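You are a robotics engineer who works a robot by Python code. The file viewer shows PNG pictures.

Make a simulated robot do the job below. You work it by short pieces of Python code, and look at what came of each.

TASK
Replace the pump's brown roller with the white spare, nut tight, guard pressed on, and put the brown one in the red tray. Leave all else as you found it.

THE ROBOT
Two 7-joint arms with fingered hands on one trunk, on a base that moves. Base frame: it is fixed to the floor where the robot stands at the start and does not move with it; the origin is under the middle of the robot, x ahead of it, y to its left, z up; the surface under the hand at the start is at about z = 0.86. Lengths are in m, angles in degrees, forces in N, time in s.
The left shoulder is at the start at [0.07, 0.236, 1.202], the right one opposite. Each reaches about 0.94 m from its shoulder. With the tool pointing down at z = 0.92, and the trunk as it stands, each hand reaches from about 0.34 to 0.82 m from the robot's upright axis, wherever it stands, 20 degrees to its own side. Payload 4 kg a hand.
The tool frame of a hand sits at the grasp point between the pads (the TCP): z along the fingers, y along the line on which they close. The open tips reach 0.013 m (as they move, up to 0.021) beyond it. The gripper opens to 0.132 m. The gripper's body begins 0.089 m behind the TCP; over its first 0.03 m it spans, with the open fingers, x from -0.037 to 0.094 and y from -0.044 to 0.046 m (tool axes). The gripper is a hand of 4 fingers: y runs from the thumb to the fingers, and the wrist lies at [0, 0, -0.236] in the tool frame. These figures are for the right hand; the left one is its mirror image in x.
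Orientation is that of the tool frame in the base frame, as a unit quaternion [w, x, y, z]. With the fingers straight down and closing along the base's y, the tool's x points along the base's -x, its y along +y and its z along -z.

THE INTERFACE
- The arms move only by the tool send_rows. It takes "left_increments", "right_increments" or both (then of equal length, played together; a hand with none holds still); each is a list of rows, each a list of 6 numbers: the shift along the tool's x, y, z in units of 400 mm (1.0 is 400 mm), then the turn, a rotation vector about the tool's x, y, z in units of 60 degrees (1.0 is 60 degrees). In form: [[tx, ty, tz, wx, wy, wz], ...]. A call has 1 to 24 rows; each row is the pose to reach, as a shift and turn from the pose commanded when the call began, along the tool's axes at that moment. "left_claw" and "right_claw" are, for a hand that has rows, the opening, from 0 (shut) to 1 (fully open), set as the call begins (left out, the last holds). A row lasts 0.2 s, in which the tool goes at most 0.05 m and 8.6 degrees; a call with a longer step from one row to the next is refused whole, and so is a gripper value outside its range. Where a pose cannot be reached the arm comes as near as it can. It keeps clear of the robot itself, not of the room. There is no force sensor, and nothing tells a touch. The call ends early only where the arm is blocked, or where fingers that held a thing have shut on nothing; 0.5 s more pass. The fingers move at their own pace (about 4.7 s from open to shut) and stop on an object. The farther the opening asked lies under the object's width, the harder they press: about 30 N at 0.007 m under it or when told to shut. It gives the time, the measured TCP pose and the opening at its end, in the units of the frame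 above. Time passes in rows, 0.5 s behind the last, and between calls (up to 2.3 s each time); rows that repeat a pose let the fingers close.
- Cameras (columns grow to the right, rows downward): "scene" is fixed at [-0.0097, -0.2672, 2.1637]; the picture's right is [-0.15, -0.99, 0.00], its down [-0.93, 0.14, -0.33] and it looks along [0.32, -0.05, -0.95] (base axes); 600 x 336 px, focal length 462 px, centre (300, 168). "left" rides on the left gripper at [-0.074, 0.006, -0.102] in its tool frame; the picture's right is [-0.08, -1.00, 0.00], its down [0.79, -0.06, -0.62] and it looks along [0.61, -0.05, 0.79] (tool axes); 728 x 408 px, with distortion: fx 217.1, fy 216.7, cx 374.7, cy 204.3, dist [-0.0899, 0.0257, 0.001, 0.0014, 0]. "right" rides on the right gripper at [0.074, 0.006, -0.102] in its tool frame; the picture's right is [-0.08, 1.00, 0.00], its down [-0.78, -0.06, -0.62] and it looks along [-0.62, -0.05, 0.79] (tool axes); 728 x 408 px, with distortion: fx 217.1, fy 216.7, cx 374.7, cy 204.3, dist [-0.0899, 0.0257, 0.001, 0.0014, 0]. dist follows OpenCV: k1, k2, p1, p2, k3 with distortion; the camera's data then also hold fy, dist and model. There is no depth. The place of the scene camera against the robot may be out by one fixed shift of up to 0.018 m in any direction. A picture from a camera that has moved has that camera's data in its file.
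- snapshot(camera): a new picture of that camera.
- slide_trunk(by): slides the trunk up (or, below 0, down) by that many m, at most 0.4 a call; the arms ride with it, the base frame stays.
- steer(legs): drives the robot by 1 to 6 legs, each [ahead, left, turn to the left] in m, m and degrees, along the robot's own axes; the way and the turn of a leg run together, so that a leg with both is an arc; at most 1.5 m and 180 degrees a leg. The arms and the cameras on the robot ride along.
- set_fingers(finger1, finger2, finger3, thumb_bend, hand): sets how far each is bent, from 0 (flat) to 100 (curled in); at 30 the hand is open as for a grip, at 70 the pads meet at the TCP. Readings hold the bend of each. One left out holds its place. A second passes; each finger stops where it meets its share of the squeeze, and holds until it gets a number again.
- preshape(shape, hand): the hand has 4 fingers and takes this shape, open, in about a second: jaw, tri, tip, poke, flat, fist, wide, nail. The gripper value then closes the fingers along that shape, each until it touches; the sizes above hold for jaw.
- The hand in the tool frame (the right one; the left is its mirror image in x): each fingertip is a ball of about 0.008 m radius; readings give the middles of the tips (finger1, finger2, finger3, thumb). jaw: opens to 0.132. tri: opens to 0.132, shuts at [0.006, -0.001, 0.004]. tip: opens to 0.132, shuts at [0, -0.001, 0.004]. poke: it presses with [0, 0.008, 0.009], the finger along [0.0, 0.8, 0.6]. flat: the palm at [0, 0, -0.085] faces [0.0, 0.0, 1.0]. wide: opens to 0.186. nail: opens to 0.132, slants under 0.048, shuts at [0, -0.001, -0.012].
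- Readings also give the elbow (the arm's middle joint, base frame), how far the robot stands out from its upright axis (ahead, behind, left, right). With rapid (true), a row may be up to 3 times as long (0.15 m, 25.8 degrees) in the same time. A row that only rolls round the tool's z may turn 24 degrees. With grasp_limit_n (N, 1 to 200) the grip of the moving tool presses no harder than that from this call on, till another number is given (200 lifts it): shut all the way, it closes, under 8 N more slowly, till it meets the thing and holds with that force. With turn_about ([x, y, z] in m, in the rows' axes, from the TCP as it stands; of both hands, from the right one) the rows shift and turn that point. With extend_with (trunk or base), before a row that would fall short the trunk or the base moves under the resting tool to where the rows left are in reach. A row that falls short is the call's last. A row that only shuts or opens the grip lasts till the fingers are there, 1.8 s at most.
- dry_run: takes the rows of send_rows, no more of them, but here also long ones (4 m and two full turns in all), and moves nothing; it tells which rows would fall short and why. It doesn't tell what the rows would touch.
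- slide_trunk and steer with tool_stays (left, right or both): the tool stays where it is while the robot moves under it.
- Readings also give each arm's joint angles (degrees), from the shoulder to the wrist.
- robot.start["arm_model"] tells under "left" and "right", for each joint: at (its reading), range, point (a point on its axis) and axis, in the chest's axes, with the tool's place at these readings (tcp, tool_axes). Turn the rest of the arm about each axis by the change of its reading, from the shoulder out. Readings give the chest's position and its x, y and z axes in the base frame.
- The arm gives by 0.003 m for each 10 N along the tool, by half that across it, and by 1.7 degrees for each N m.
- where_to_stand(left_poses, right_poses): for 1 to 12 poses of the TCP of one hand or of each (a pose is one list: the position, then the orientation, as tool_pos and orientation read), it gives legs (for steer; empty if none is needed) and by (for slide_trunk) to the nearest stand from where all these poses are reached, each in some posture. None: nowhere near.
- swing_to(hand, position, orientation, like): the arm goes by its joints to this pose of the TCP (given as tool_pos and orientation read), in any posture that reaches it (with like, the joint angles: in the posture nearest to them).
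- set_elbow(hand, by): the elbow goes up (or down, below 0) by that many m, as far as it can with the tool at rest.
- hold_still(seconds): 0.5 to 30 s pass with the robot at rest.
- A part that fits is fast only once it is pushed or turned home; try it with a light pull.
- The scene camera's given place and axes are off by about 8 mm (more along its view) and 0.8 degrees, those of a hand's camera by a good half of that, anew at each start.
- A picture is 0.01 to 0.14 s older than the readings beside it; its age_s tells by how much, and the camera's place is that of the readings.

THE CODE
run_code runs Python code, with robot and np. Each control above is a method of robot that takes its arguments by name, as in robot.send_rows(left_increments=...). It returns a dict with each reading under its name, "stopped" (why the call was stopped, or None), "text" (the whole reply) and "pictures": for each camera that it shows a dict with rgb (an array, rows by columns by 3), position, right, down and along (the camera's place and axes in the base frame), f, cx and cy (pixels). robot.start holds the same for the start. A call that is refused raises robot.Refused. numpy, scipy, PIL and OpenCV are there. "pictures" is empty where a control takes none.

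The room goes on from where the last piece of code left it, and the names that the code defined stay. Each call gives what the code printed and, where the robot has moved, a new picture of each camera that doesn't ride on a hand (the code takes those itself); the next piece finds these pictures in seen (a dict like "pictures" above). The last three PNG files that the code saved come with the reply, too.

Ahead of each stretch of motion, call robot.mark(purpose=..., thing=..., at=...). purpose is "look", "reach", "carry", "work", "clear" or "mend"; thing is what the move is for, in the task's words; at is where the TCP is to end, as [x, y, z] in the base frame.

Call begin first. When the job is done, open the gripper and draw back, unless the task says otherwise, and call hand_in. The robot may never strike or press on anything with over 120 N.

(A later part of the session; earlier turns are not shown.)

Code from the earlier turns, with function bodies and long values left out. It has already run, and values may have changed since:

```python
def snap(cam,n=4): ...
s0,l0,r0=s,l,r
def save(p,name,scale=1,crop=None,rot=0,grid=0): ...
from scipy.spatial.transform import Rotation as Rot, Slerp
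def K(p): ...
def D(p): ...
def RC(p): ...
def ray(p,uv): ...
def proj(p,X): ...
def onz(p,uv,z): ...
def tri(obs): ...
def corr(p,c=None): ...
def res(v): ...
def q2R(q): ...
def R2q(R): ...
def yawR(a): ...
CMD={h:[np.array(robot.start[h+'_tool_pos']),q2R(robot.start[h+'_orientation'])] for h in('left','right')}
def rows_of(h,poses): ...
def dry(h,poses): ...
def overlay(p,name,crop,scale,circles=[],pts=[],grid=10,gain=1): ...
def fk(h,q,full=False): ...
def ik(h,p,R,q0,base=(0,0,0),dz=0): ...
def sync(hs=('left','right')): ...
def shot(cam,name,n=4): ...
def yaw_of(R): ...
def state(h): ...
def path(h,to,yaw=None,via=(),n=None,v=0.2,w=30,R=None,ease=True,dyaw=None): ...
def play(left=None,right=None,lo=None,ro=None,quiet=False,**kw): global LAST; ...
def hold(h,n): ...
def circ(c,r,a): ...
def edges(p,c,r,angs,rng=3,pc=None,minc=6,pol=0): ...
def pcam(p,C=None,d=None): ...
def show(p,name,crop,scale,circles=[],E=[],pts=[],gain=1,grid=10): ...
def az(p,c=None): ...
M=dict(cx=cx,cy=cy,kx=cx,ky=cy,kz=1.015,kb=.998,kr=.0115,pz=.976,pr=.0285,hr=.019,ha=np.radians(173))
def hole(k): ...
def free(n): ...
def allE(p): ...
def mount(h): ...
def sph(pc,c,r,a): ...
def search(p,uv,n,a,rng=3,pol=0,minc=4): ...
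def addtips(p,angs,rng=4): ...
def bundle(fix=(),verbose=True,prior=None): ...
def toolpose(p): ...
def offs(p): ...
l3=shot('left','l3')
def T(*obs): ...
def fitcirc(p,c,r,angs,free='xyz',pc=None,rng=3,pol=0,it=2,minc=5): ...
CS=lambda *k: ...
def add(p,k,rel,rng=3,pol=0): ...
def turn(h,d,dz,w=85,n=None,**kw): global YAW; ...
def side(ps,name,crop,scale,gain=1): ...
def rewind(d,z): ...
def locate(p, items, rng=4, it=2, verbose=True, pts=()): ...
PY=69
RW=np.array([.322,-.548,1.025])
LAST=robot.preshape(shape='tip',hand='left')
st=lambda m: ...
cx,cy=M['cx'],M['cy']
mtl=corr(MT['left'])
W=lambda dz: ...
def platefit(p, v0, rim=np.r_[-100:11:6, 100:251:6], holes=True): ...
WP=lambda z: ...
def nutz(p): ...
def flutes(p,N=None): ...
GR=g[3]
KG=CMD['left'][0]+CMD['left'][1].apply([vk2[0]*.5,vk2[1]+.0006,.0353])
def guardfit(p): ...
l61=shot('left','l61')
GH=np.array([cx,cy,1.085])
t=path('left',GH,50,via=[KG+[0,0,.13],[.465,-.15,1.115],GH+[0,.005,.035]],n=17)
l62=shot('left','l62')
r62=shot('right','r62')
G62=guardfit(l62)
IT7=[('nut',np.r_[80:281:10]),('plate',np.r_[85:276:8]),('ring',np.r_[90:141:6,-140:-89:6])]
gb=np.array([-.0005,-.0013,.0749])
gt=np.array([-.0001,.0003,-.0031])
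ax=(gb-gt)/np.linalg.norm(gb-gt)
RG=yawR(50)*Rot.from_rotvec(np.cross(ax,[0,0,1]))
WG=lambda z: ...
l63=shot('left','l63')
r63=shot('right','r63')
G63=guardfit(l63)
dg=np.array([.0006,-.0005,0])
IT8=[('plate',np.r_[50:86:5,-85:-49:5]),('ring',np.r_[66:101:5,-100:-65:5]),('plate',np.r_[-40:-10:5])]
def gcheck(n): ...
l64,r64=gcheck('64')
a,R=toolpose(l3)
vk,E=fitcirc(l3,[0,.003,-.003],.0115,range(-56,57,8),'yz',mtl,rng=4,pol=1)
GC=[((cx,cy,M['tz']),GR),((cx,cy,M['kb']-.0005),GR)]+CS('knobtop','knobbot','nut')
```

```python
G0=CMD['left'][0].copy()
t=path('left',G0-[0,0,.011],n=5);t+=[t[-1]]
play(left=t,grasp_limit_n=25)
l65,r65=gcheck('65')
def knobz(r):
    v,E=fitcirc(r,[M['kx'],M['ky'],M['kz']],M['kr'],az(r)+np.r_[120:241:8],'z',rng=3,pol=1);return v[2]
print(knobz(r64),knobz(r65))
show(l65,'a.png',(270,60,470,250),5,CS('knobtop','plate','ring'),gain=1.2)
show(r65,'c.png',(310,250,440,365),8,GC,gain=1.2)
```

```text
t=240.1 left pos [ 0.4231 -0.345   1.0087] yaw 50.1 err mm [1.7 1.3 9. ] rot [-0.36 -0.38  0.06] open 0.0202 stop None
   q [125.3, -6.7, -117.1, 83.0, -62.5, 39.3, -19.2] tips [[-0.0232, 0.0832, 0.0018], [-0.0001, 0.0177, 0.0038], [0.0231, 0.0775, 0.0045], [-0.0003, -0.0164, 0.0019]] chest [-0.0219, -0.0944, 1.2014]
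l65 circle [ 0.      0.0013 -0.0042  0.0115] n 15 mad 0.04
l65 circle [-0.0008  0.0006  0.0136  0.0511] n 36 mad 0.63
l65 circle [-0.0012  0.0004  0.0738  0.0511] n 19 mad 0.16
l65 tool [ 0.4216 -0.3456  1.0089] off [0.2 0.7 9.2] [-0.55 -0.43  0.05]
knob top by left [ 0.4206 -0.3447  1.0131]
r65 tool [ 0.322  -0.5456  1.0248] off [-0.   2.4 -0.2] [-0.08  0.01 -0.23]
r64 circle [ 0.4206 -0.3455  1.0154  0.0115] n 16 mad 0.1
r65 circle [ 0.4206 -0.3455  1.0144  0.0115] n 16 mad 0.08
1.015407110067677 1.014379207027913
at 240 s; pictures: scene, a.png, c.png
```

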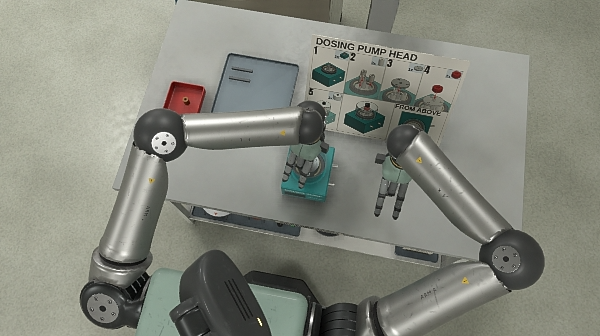

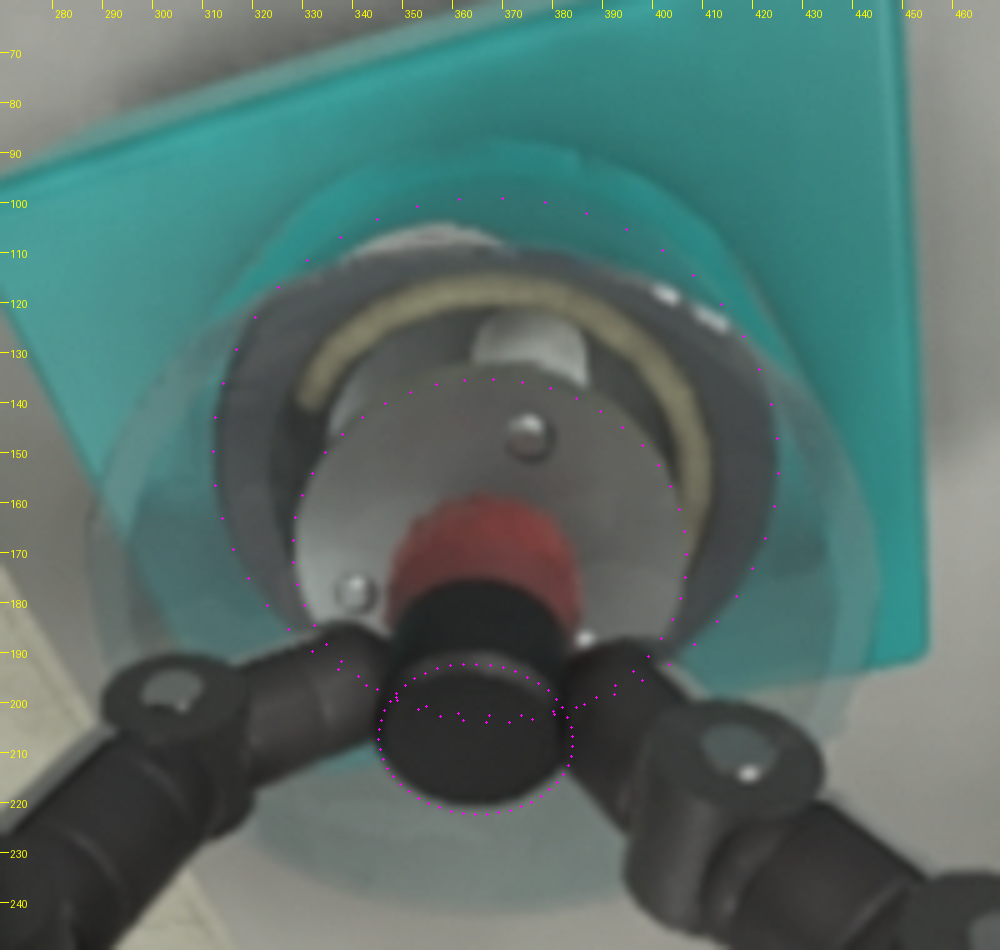

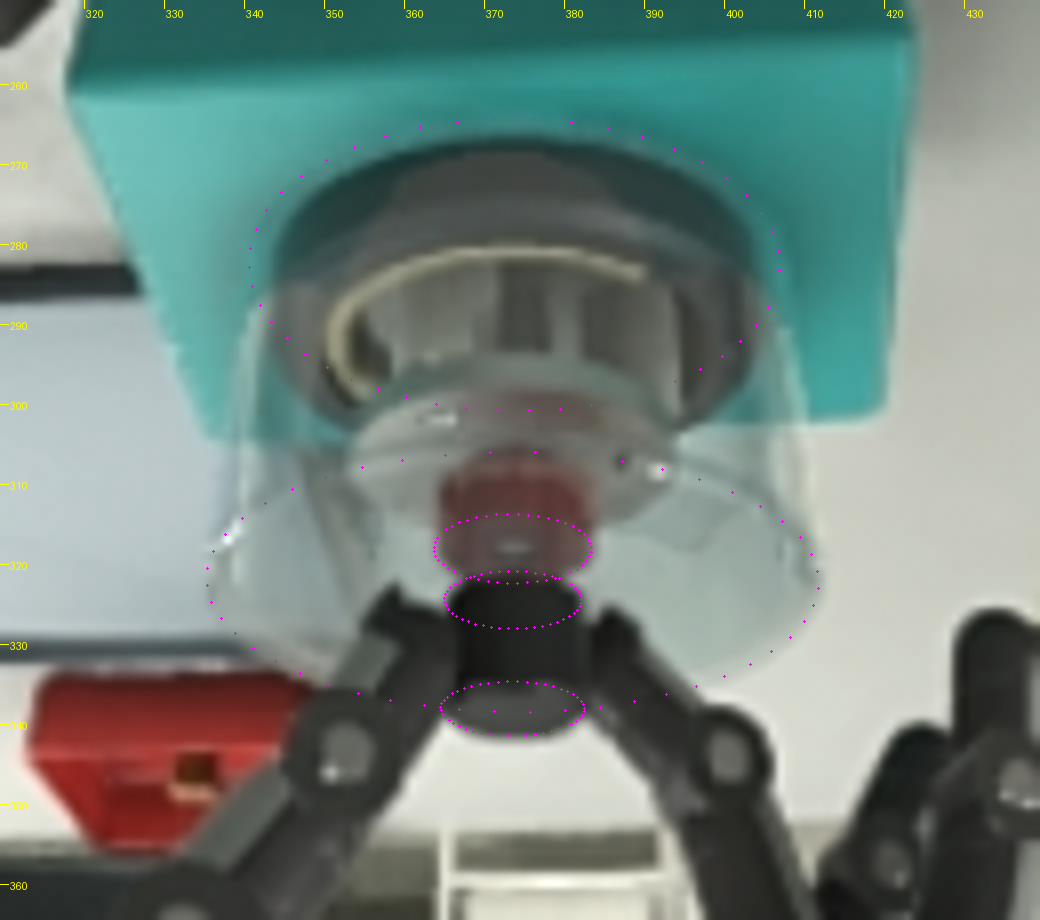

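```python
play(left=path('left',np.r_[G0[:2],1.0122],n=6))
l66,r66=gcheck('66')
print(knobz(r66))
show(r66,'c.png',(310,250,440,365),8,GC,gain=1.2)
side([l64,l65,l66],'a.png',(325,130,410,230),6,1.4)
```

```text
t=241.4 left pos [ 0.4223 -0.3448  1.0085] yaw 49.9 err mm [ 0.9  1.5 -3.7] rot [ 0.22  0.28 -0.05] open 0.0198 stop None
   q [125.6, -6.8, -117.0, 83.0, -62.9, 40.1, -19.5] tips [[-0.0232, 0.0832, 0.0018], [0.0005, 0.0174, 0.0048], [0.0231, 0.0775, 0.0045], [0.0005, -0.017, 0.0032]] chest [-0.0202, -0.0967, 1.2027]
l66 circle [ 0.      0.0006 -0.0034  0.0115] n 15 mad 0.08
l66 circle [-0.0006 -0.0005  0.0144  0.0511] n 34 mad 0.57
l66 circle [-0.001  -0.0014  0.0746  0.0511] n 18 mad 0.09
l66 tool [ 0.4213 -0.3453  1.01  ] off [-0.1  1.  -2.2] [0.07 0.22 0.06]
knob top by left [ 0.4209 -0.3449  1.0134]
r66 tool [ 0.3233 -0.5472  1.0247] off [ 1.3  0.8 -0.3] [ 0.02  0.19 -0.22]
r66 circle [ 0.4206 -0.3455  1.0146  0.0115] n 16 mad 0.15
1.0146117544897606
at 241 s; pictures: scene, c.png, a.png
```

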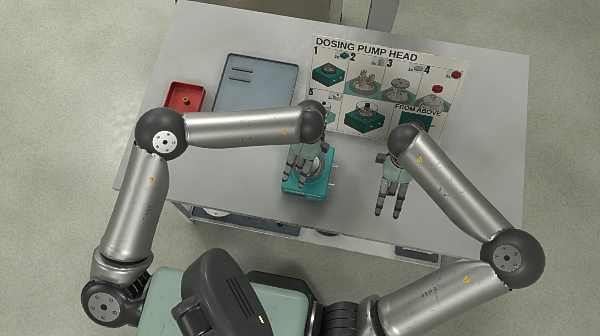

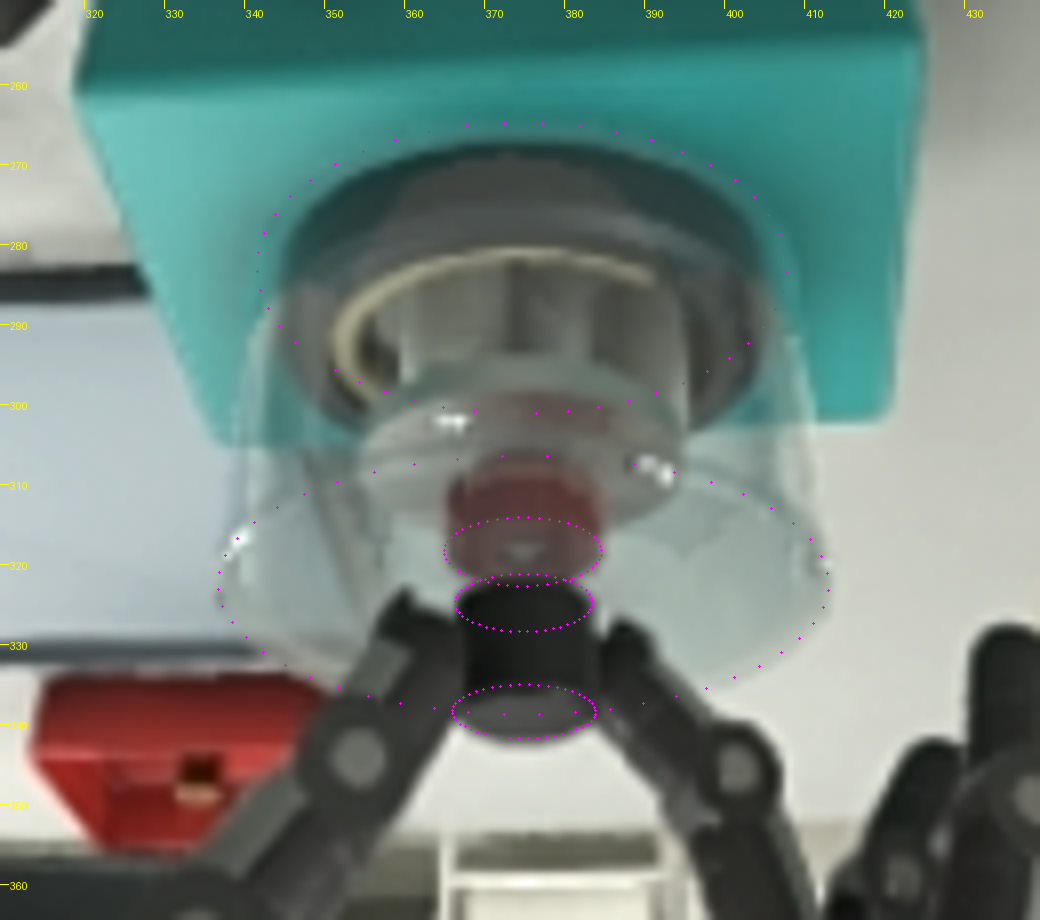

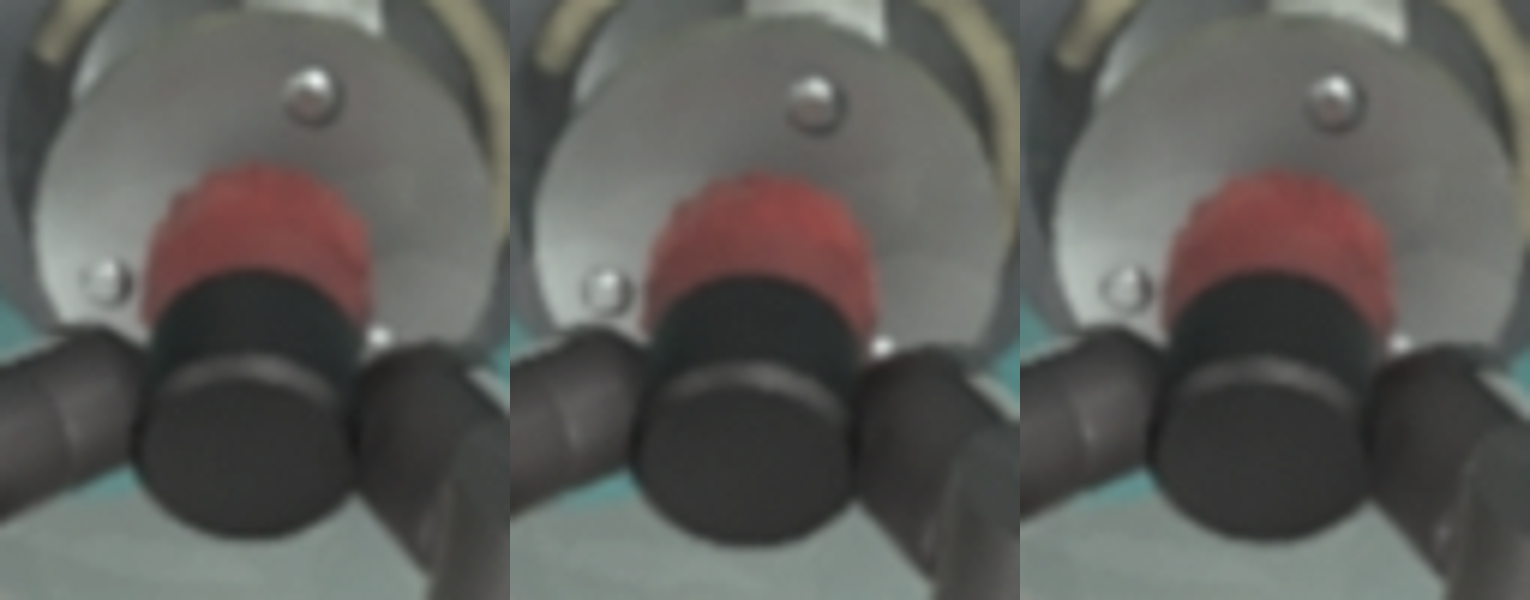

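```python
LE=np.array([.46,-.12,1.11])
robot.mark(purpose='clear',thing="the guard",at=list(LE))
play(left=hold('left',1),lo=0.046)
l67=shot('left','l67');locate(l67,IT8,rng=3);a,R=toolpose(l67)
vk,E=fitcirc(l67,[0,0,-.002],.0115,range(-56,57,8),'yz',mtl,rng=4,pol=1);print('knob',a+R.apply(vk[:3]))
assert LAST['left_opening']>.04
a=CMD['left'][0]
play(left=path('left',LE,68,via=[a+[0,0,.09]],n=12),right=path('right',RW+[-.015,-.025,.06],PY,n=12),lo=0.11,ro=0.11)
l68=shot('left','l68');r68=shot('right','r68',8);s3=shot('scene','s3',6)
locate(r68,[('plate',np.r_[80:131:6,-130:-79:6]),('ringb',np.r_[-70:71:7]),('ring',np.r_[90:121:6,-120:-89:6])],rng=2.5);print(knobz(r68))
show(r68,'a.png',(290,200,460,350),7,GC,gain=1.2)
side([s0,s3],'b.png',(140,20,480,220),3)
save(l68,'c.png',2)
```

```text
t=243.1 left pos [ 0.4211 -0.3453  1.0123] yaw 49.9 err mm [-0.3  1.   0.1] rot [ 0.22  0.28 -0.05] open 0.0465 stop None
   q [125.7, -6.8, -117.0, 82.8, -63.0, 40.3, -19.6] tips [[-0.0232, 0.101, -0.0108], [-0.0002, 0.0313, 0.0044], [0.0231, 0.1023, -0.0117], [0.0002, -0.0321, 0.0028]] chest [-0.0218, -0.0958, 1.2027]
l67 tool [ 0.4197 -0.3466  1.0125] off [-1.7 -0.3  0.3] [0.04 0.29 0.01]
l67 circle [ 0.      0.0001 -0.0011  0.0115] n 15 mad 0.09
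knob [ 0.4196 -0.3466  1.0136]
t=246.6 left pos [ 0.4608 -0.1191  1.109 ] yaw 68.1 err mm [ 0.8  0.9 -1. ] rot [0.03 0.16 0.08] open 0.1081 stop None
   q [144.0, 27.4, -121.0, 111.4, -70.4, 42.4, -13.7] tips [[-0.0227, 0.1032, -0.0119], [-0.0002, 0.0627, 0.0054], [0.0231, 0.1023, -0.0117], [0.0008, -0.0649, 0.0048]] chest [-0.0221, -0.0936, 1.2017]
t=246.6 right pos [ 0.3082 -0.5731  1.0838] yaw 68.8 err mm [ 1.2 -0.1 -1.2] rot [-0.09 -0.06 -0.19] open 0.1114 stop None
   q [150.1, 47.3, -138.1, 109.1, -80.0, 34.8, -40.5] tips [[0.0232, 0.1017, -0.0102], [0.0, 0.0628, 0.0057], [-0.0234, 0.1022, -0.0121], [0.0, -0.0642, 0.004]] chest [-0.0221, -0.0936, 1.2017]
r68 tool [ 0.3076 -0.5712  1.0844] off [ 0.6  1.8 -0.6] [-0.11  0.09 -0.2 ]
r68 circle [ 0.4206 -0.3455  1.0144  0.0115] n 16 mad 0.2
1.0143774453757
at 247 s; pictures: scene, a.png, c.png
```

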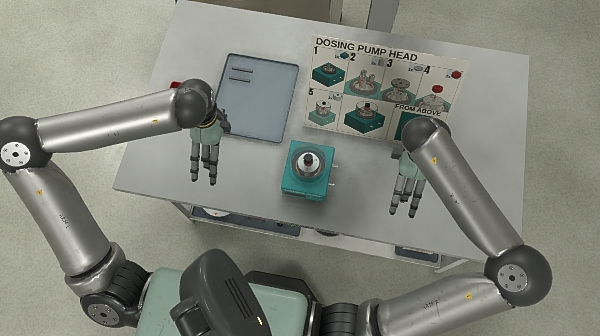

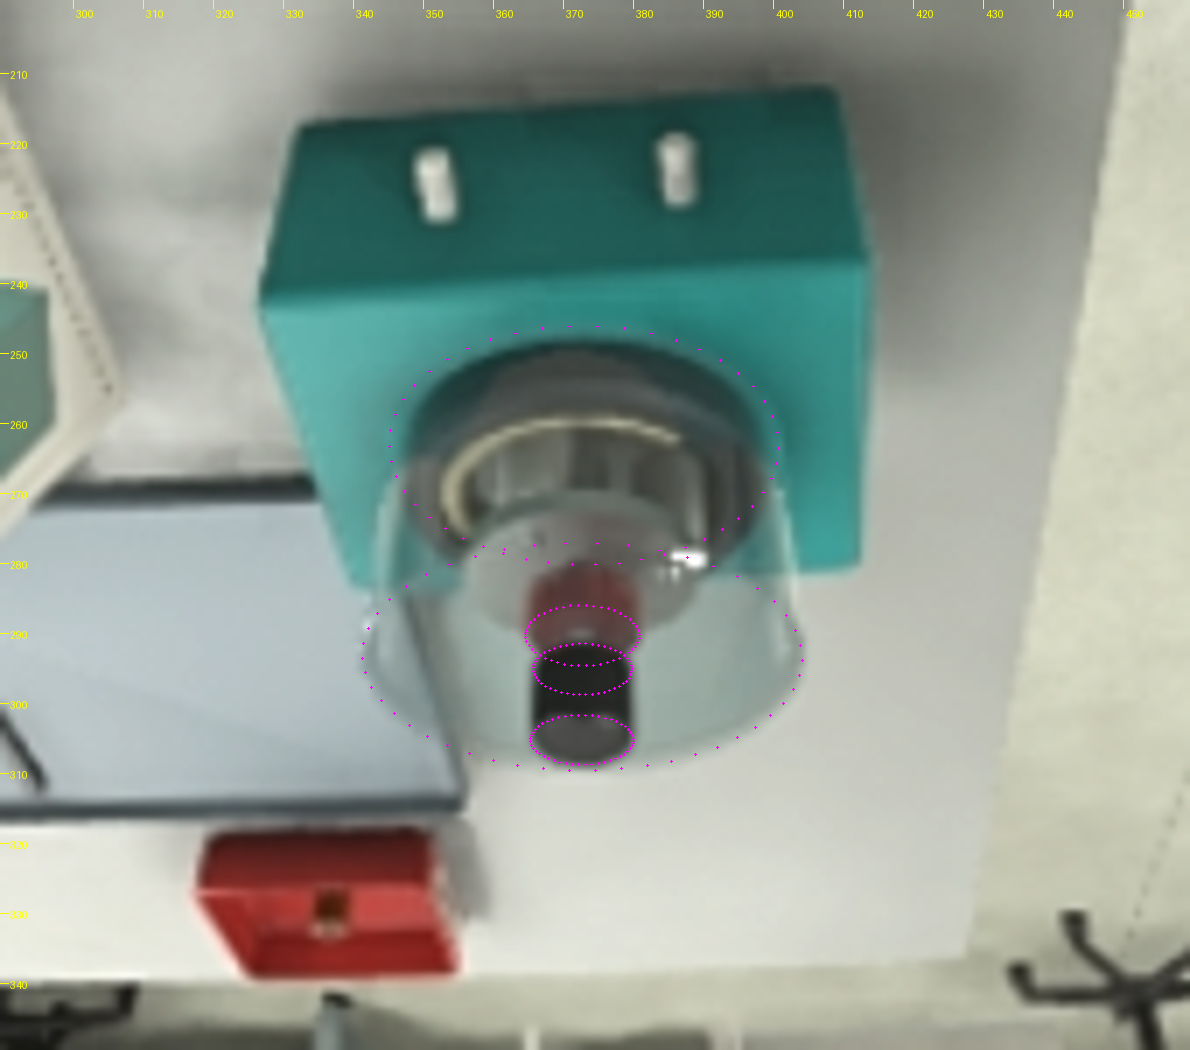

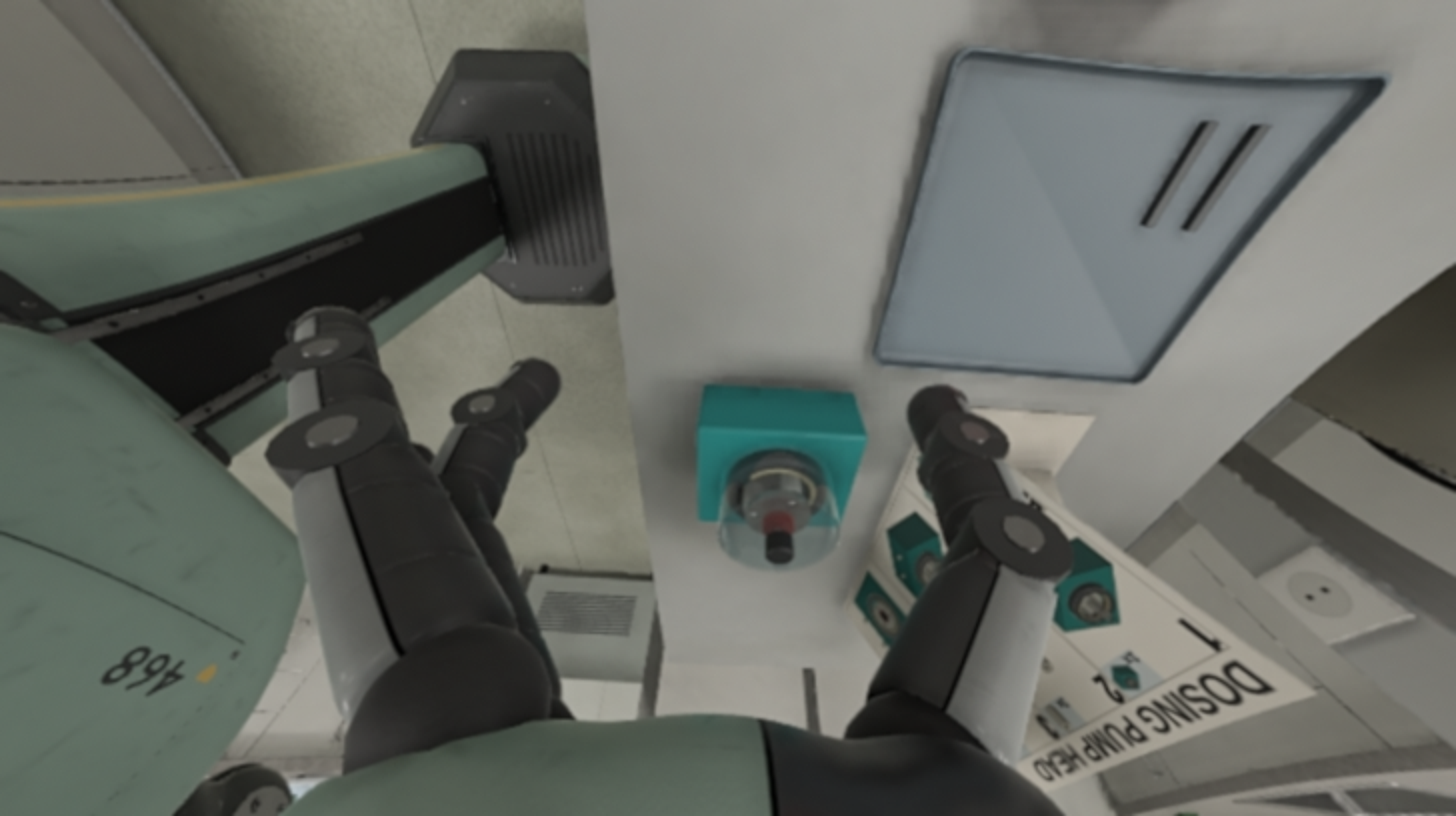

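Request:
hand_in()

```text
Handed in.
```

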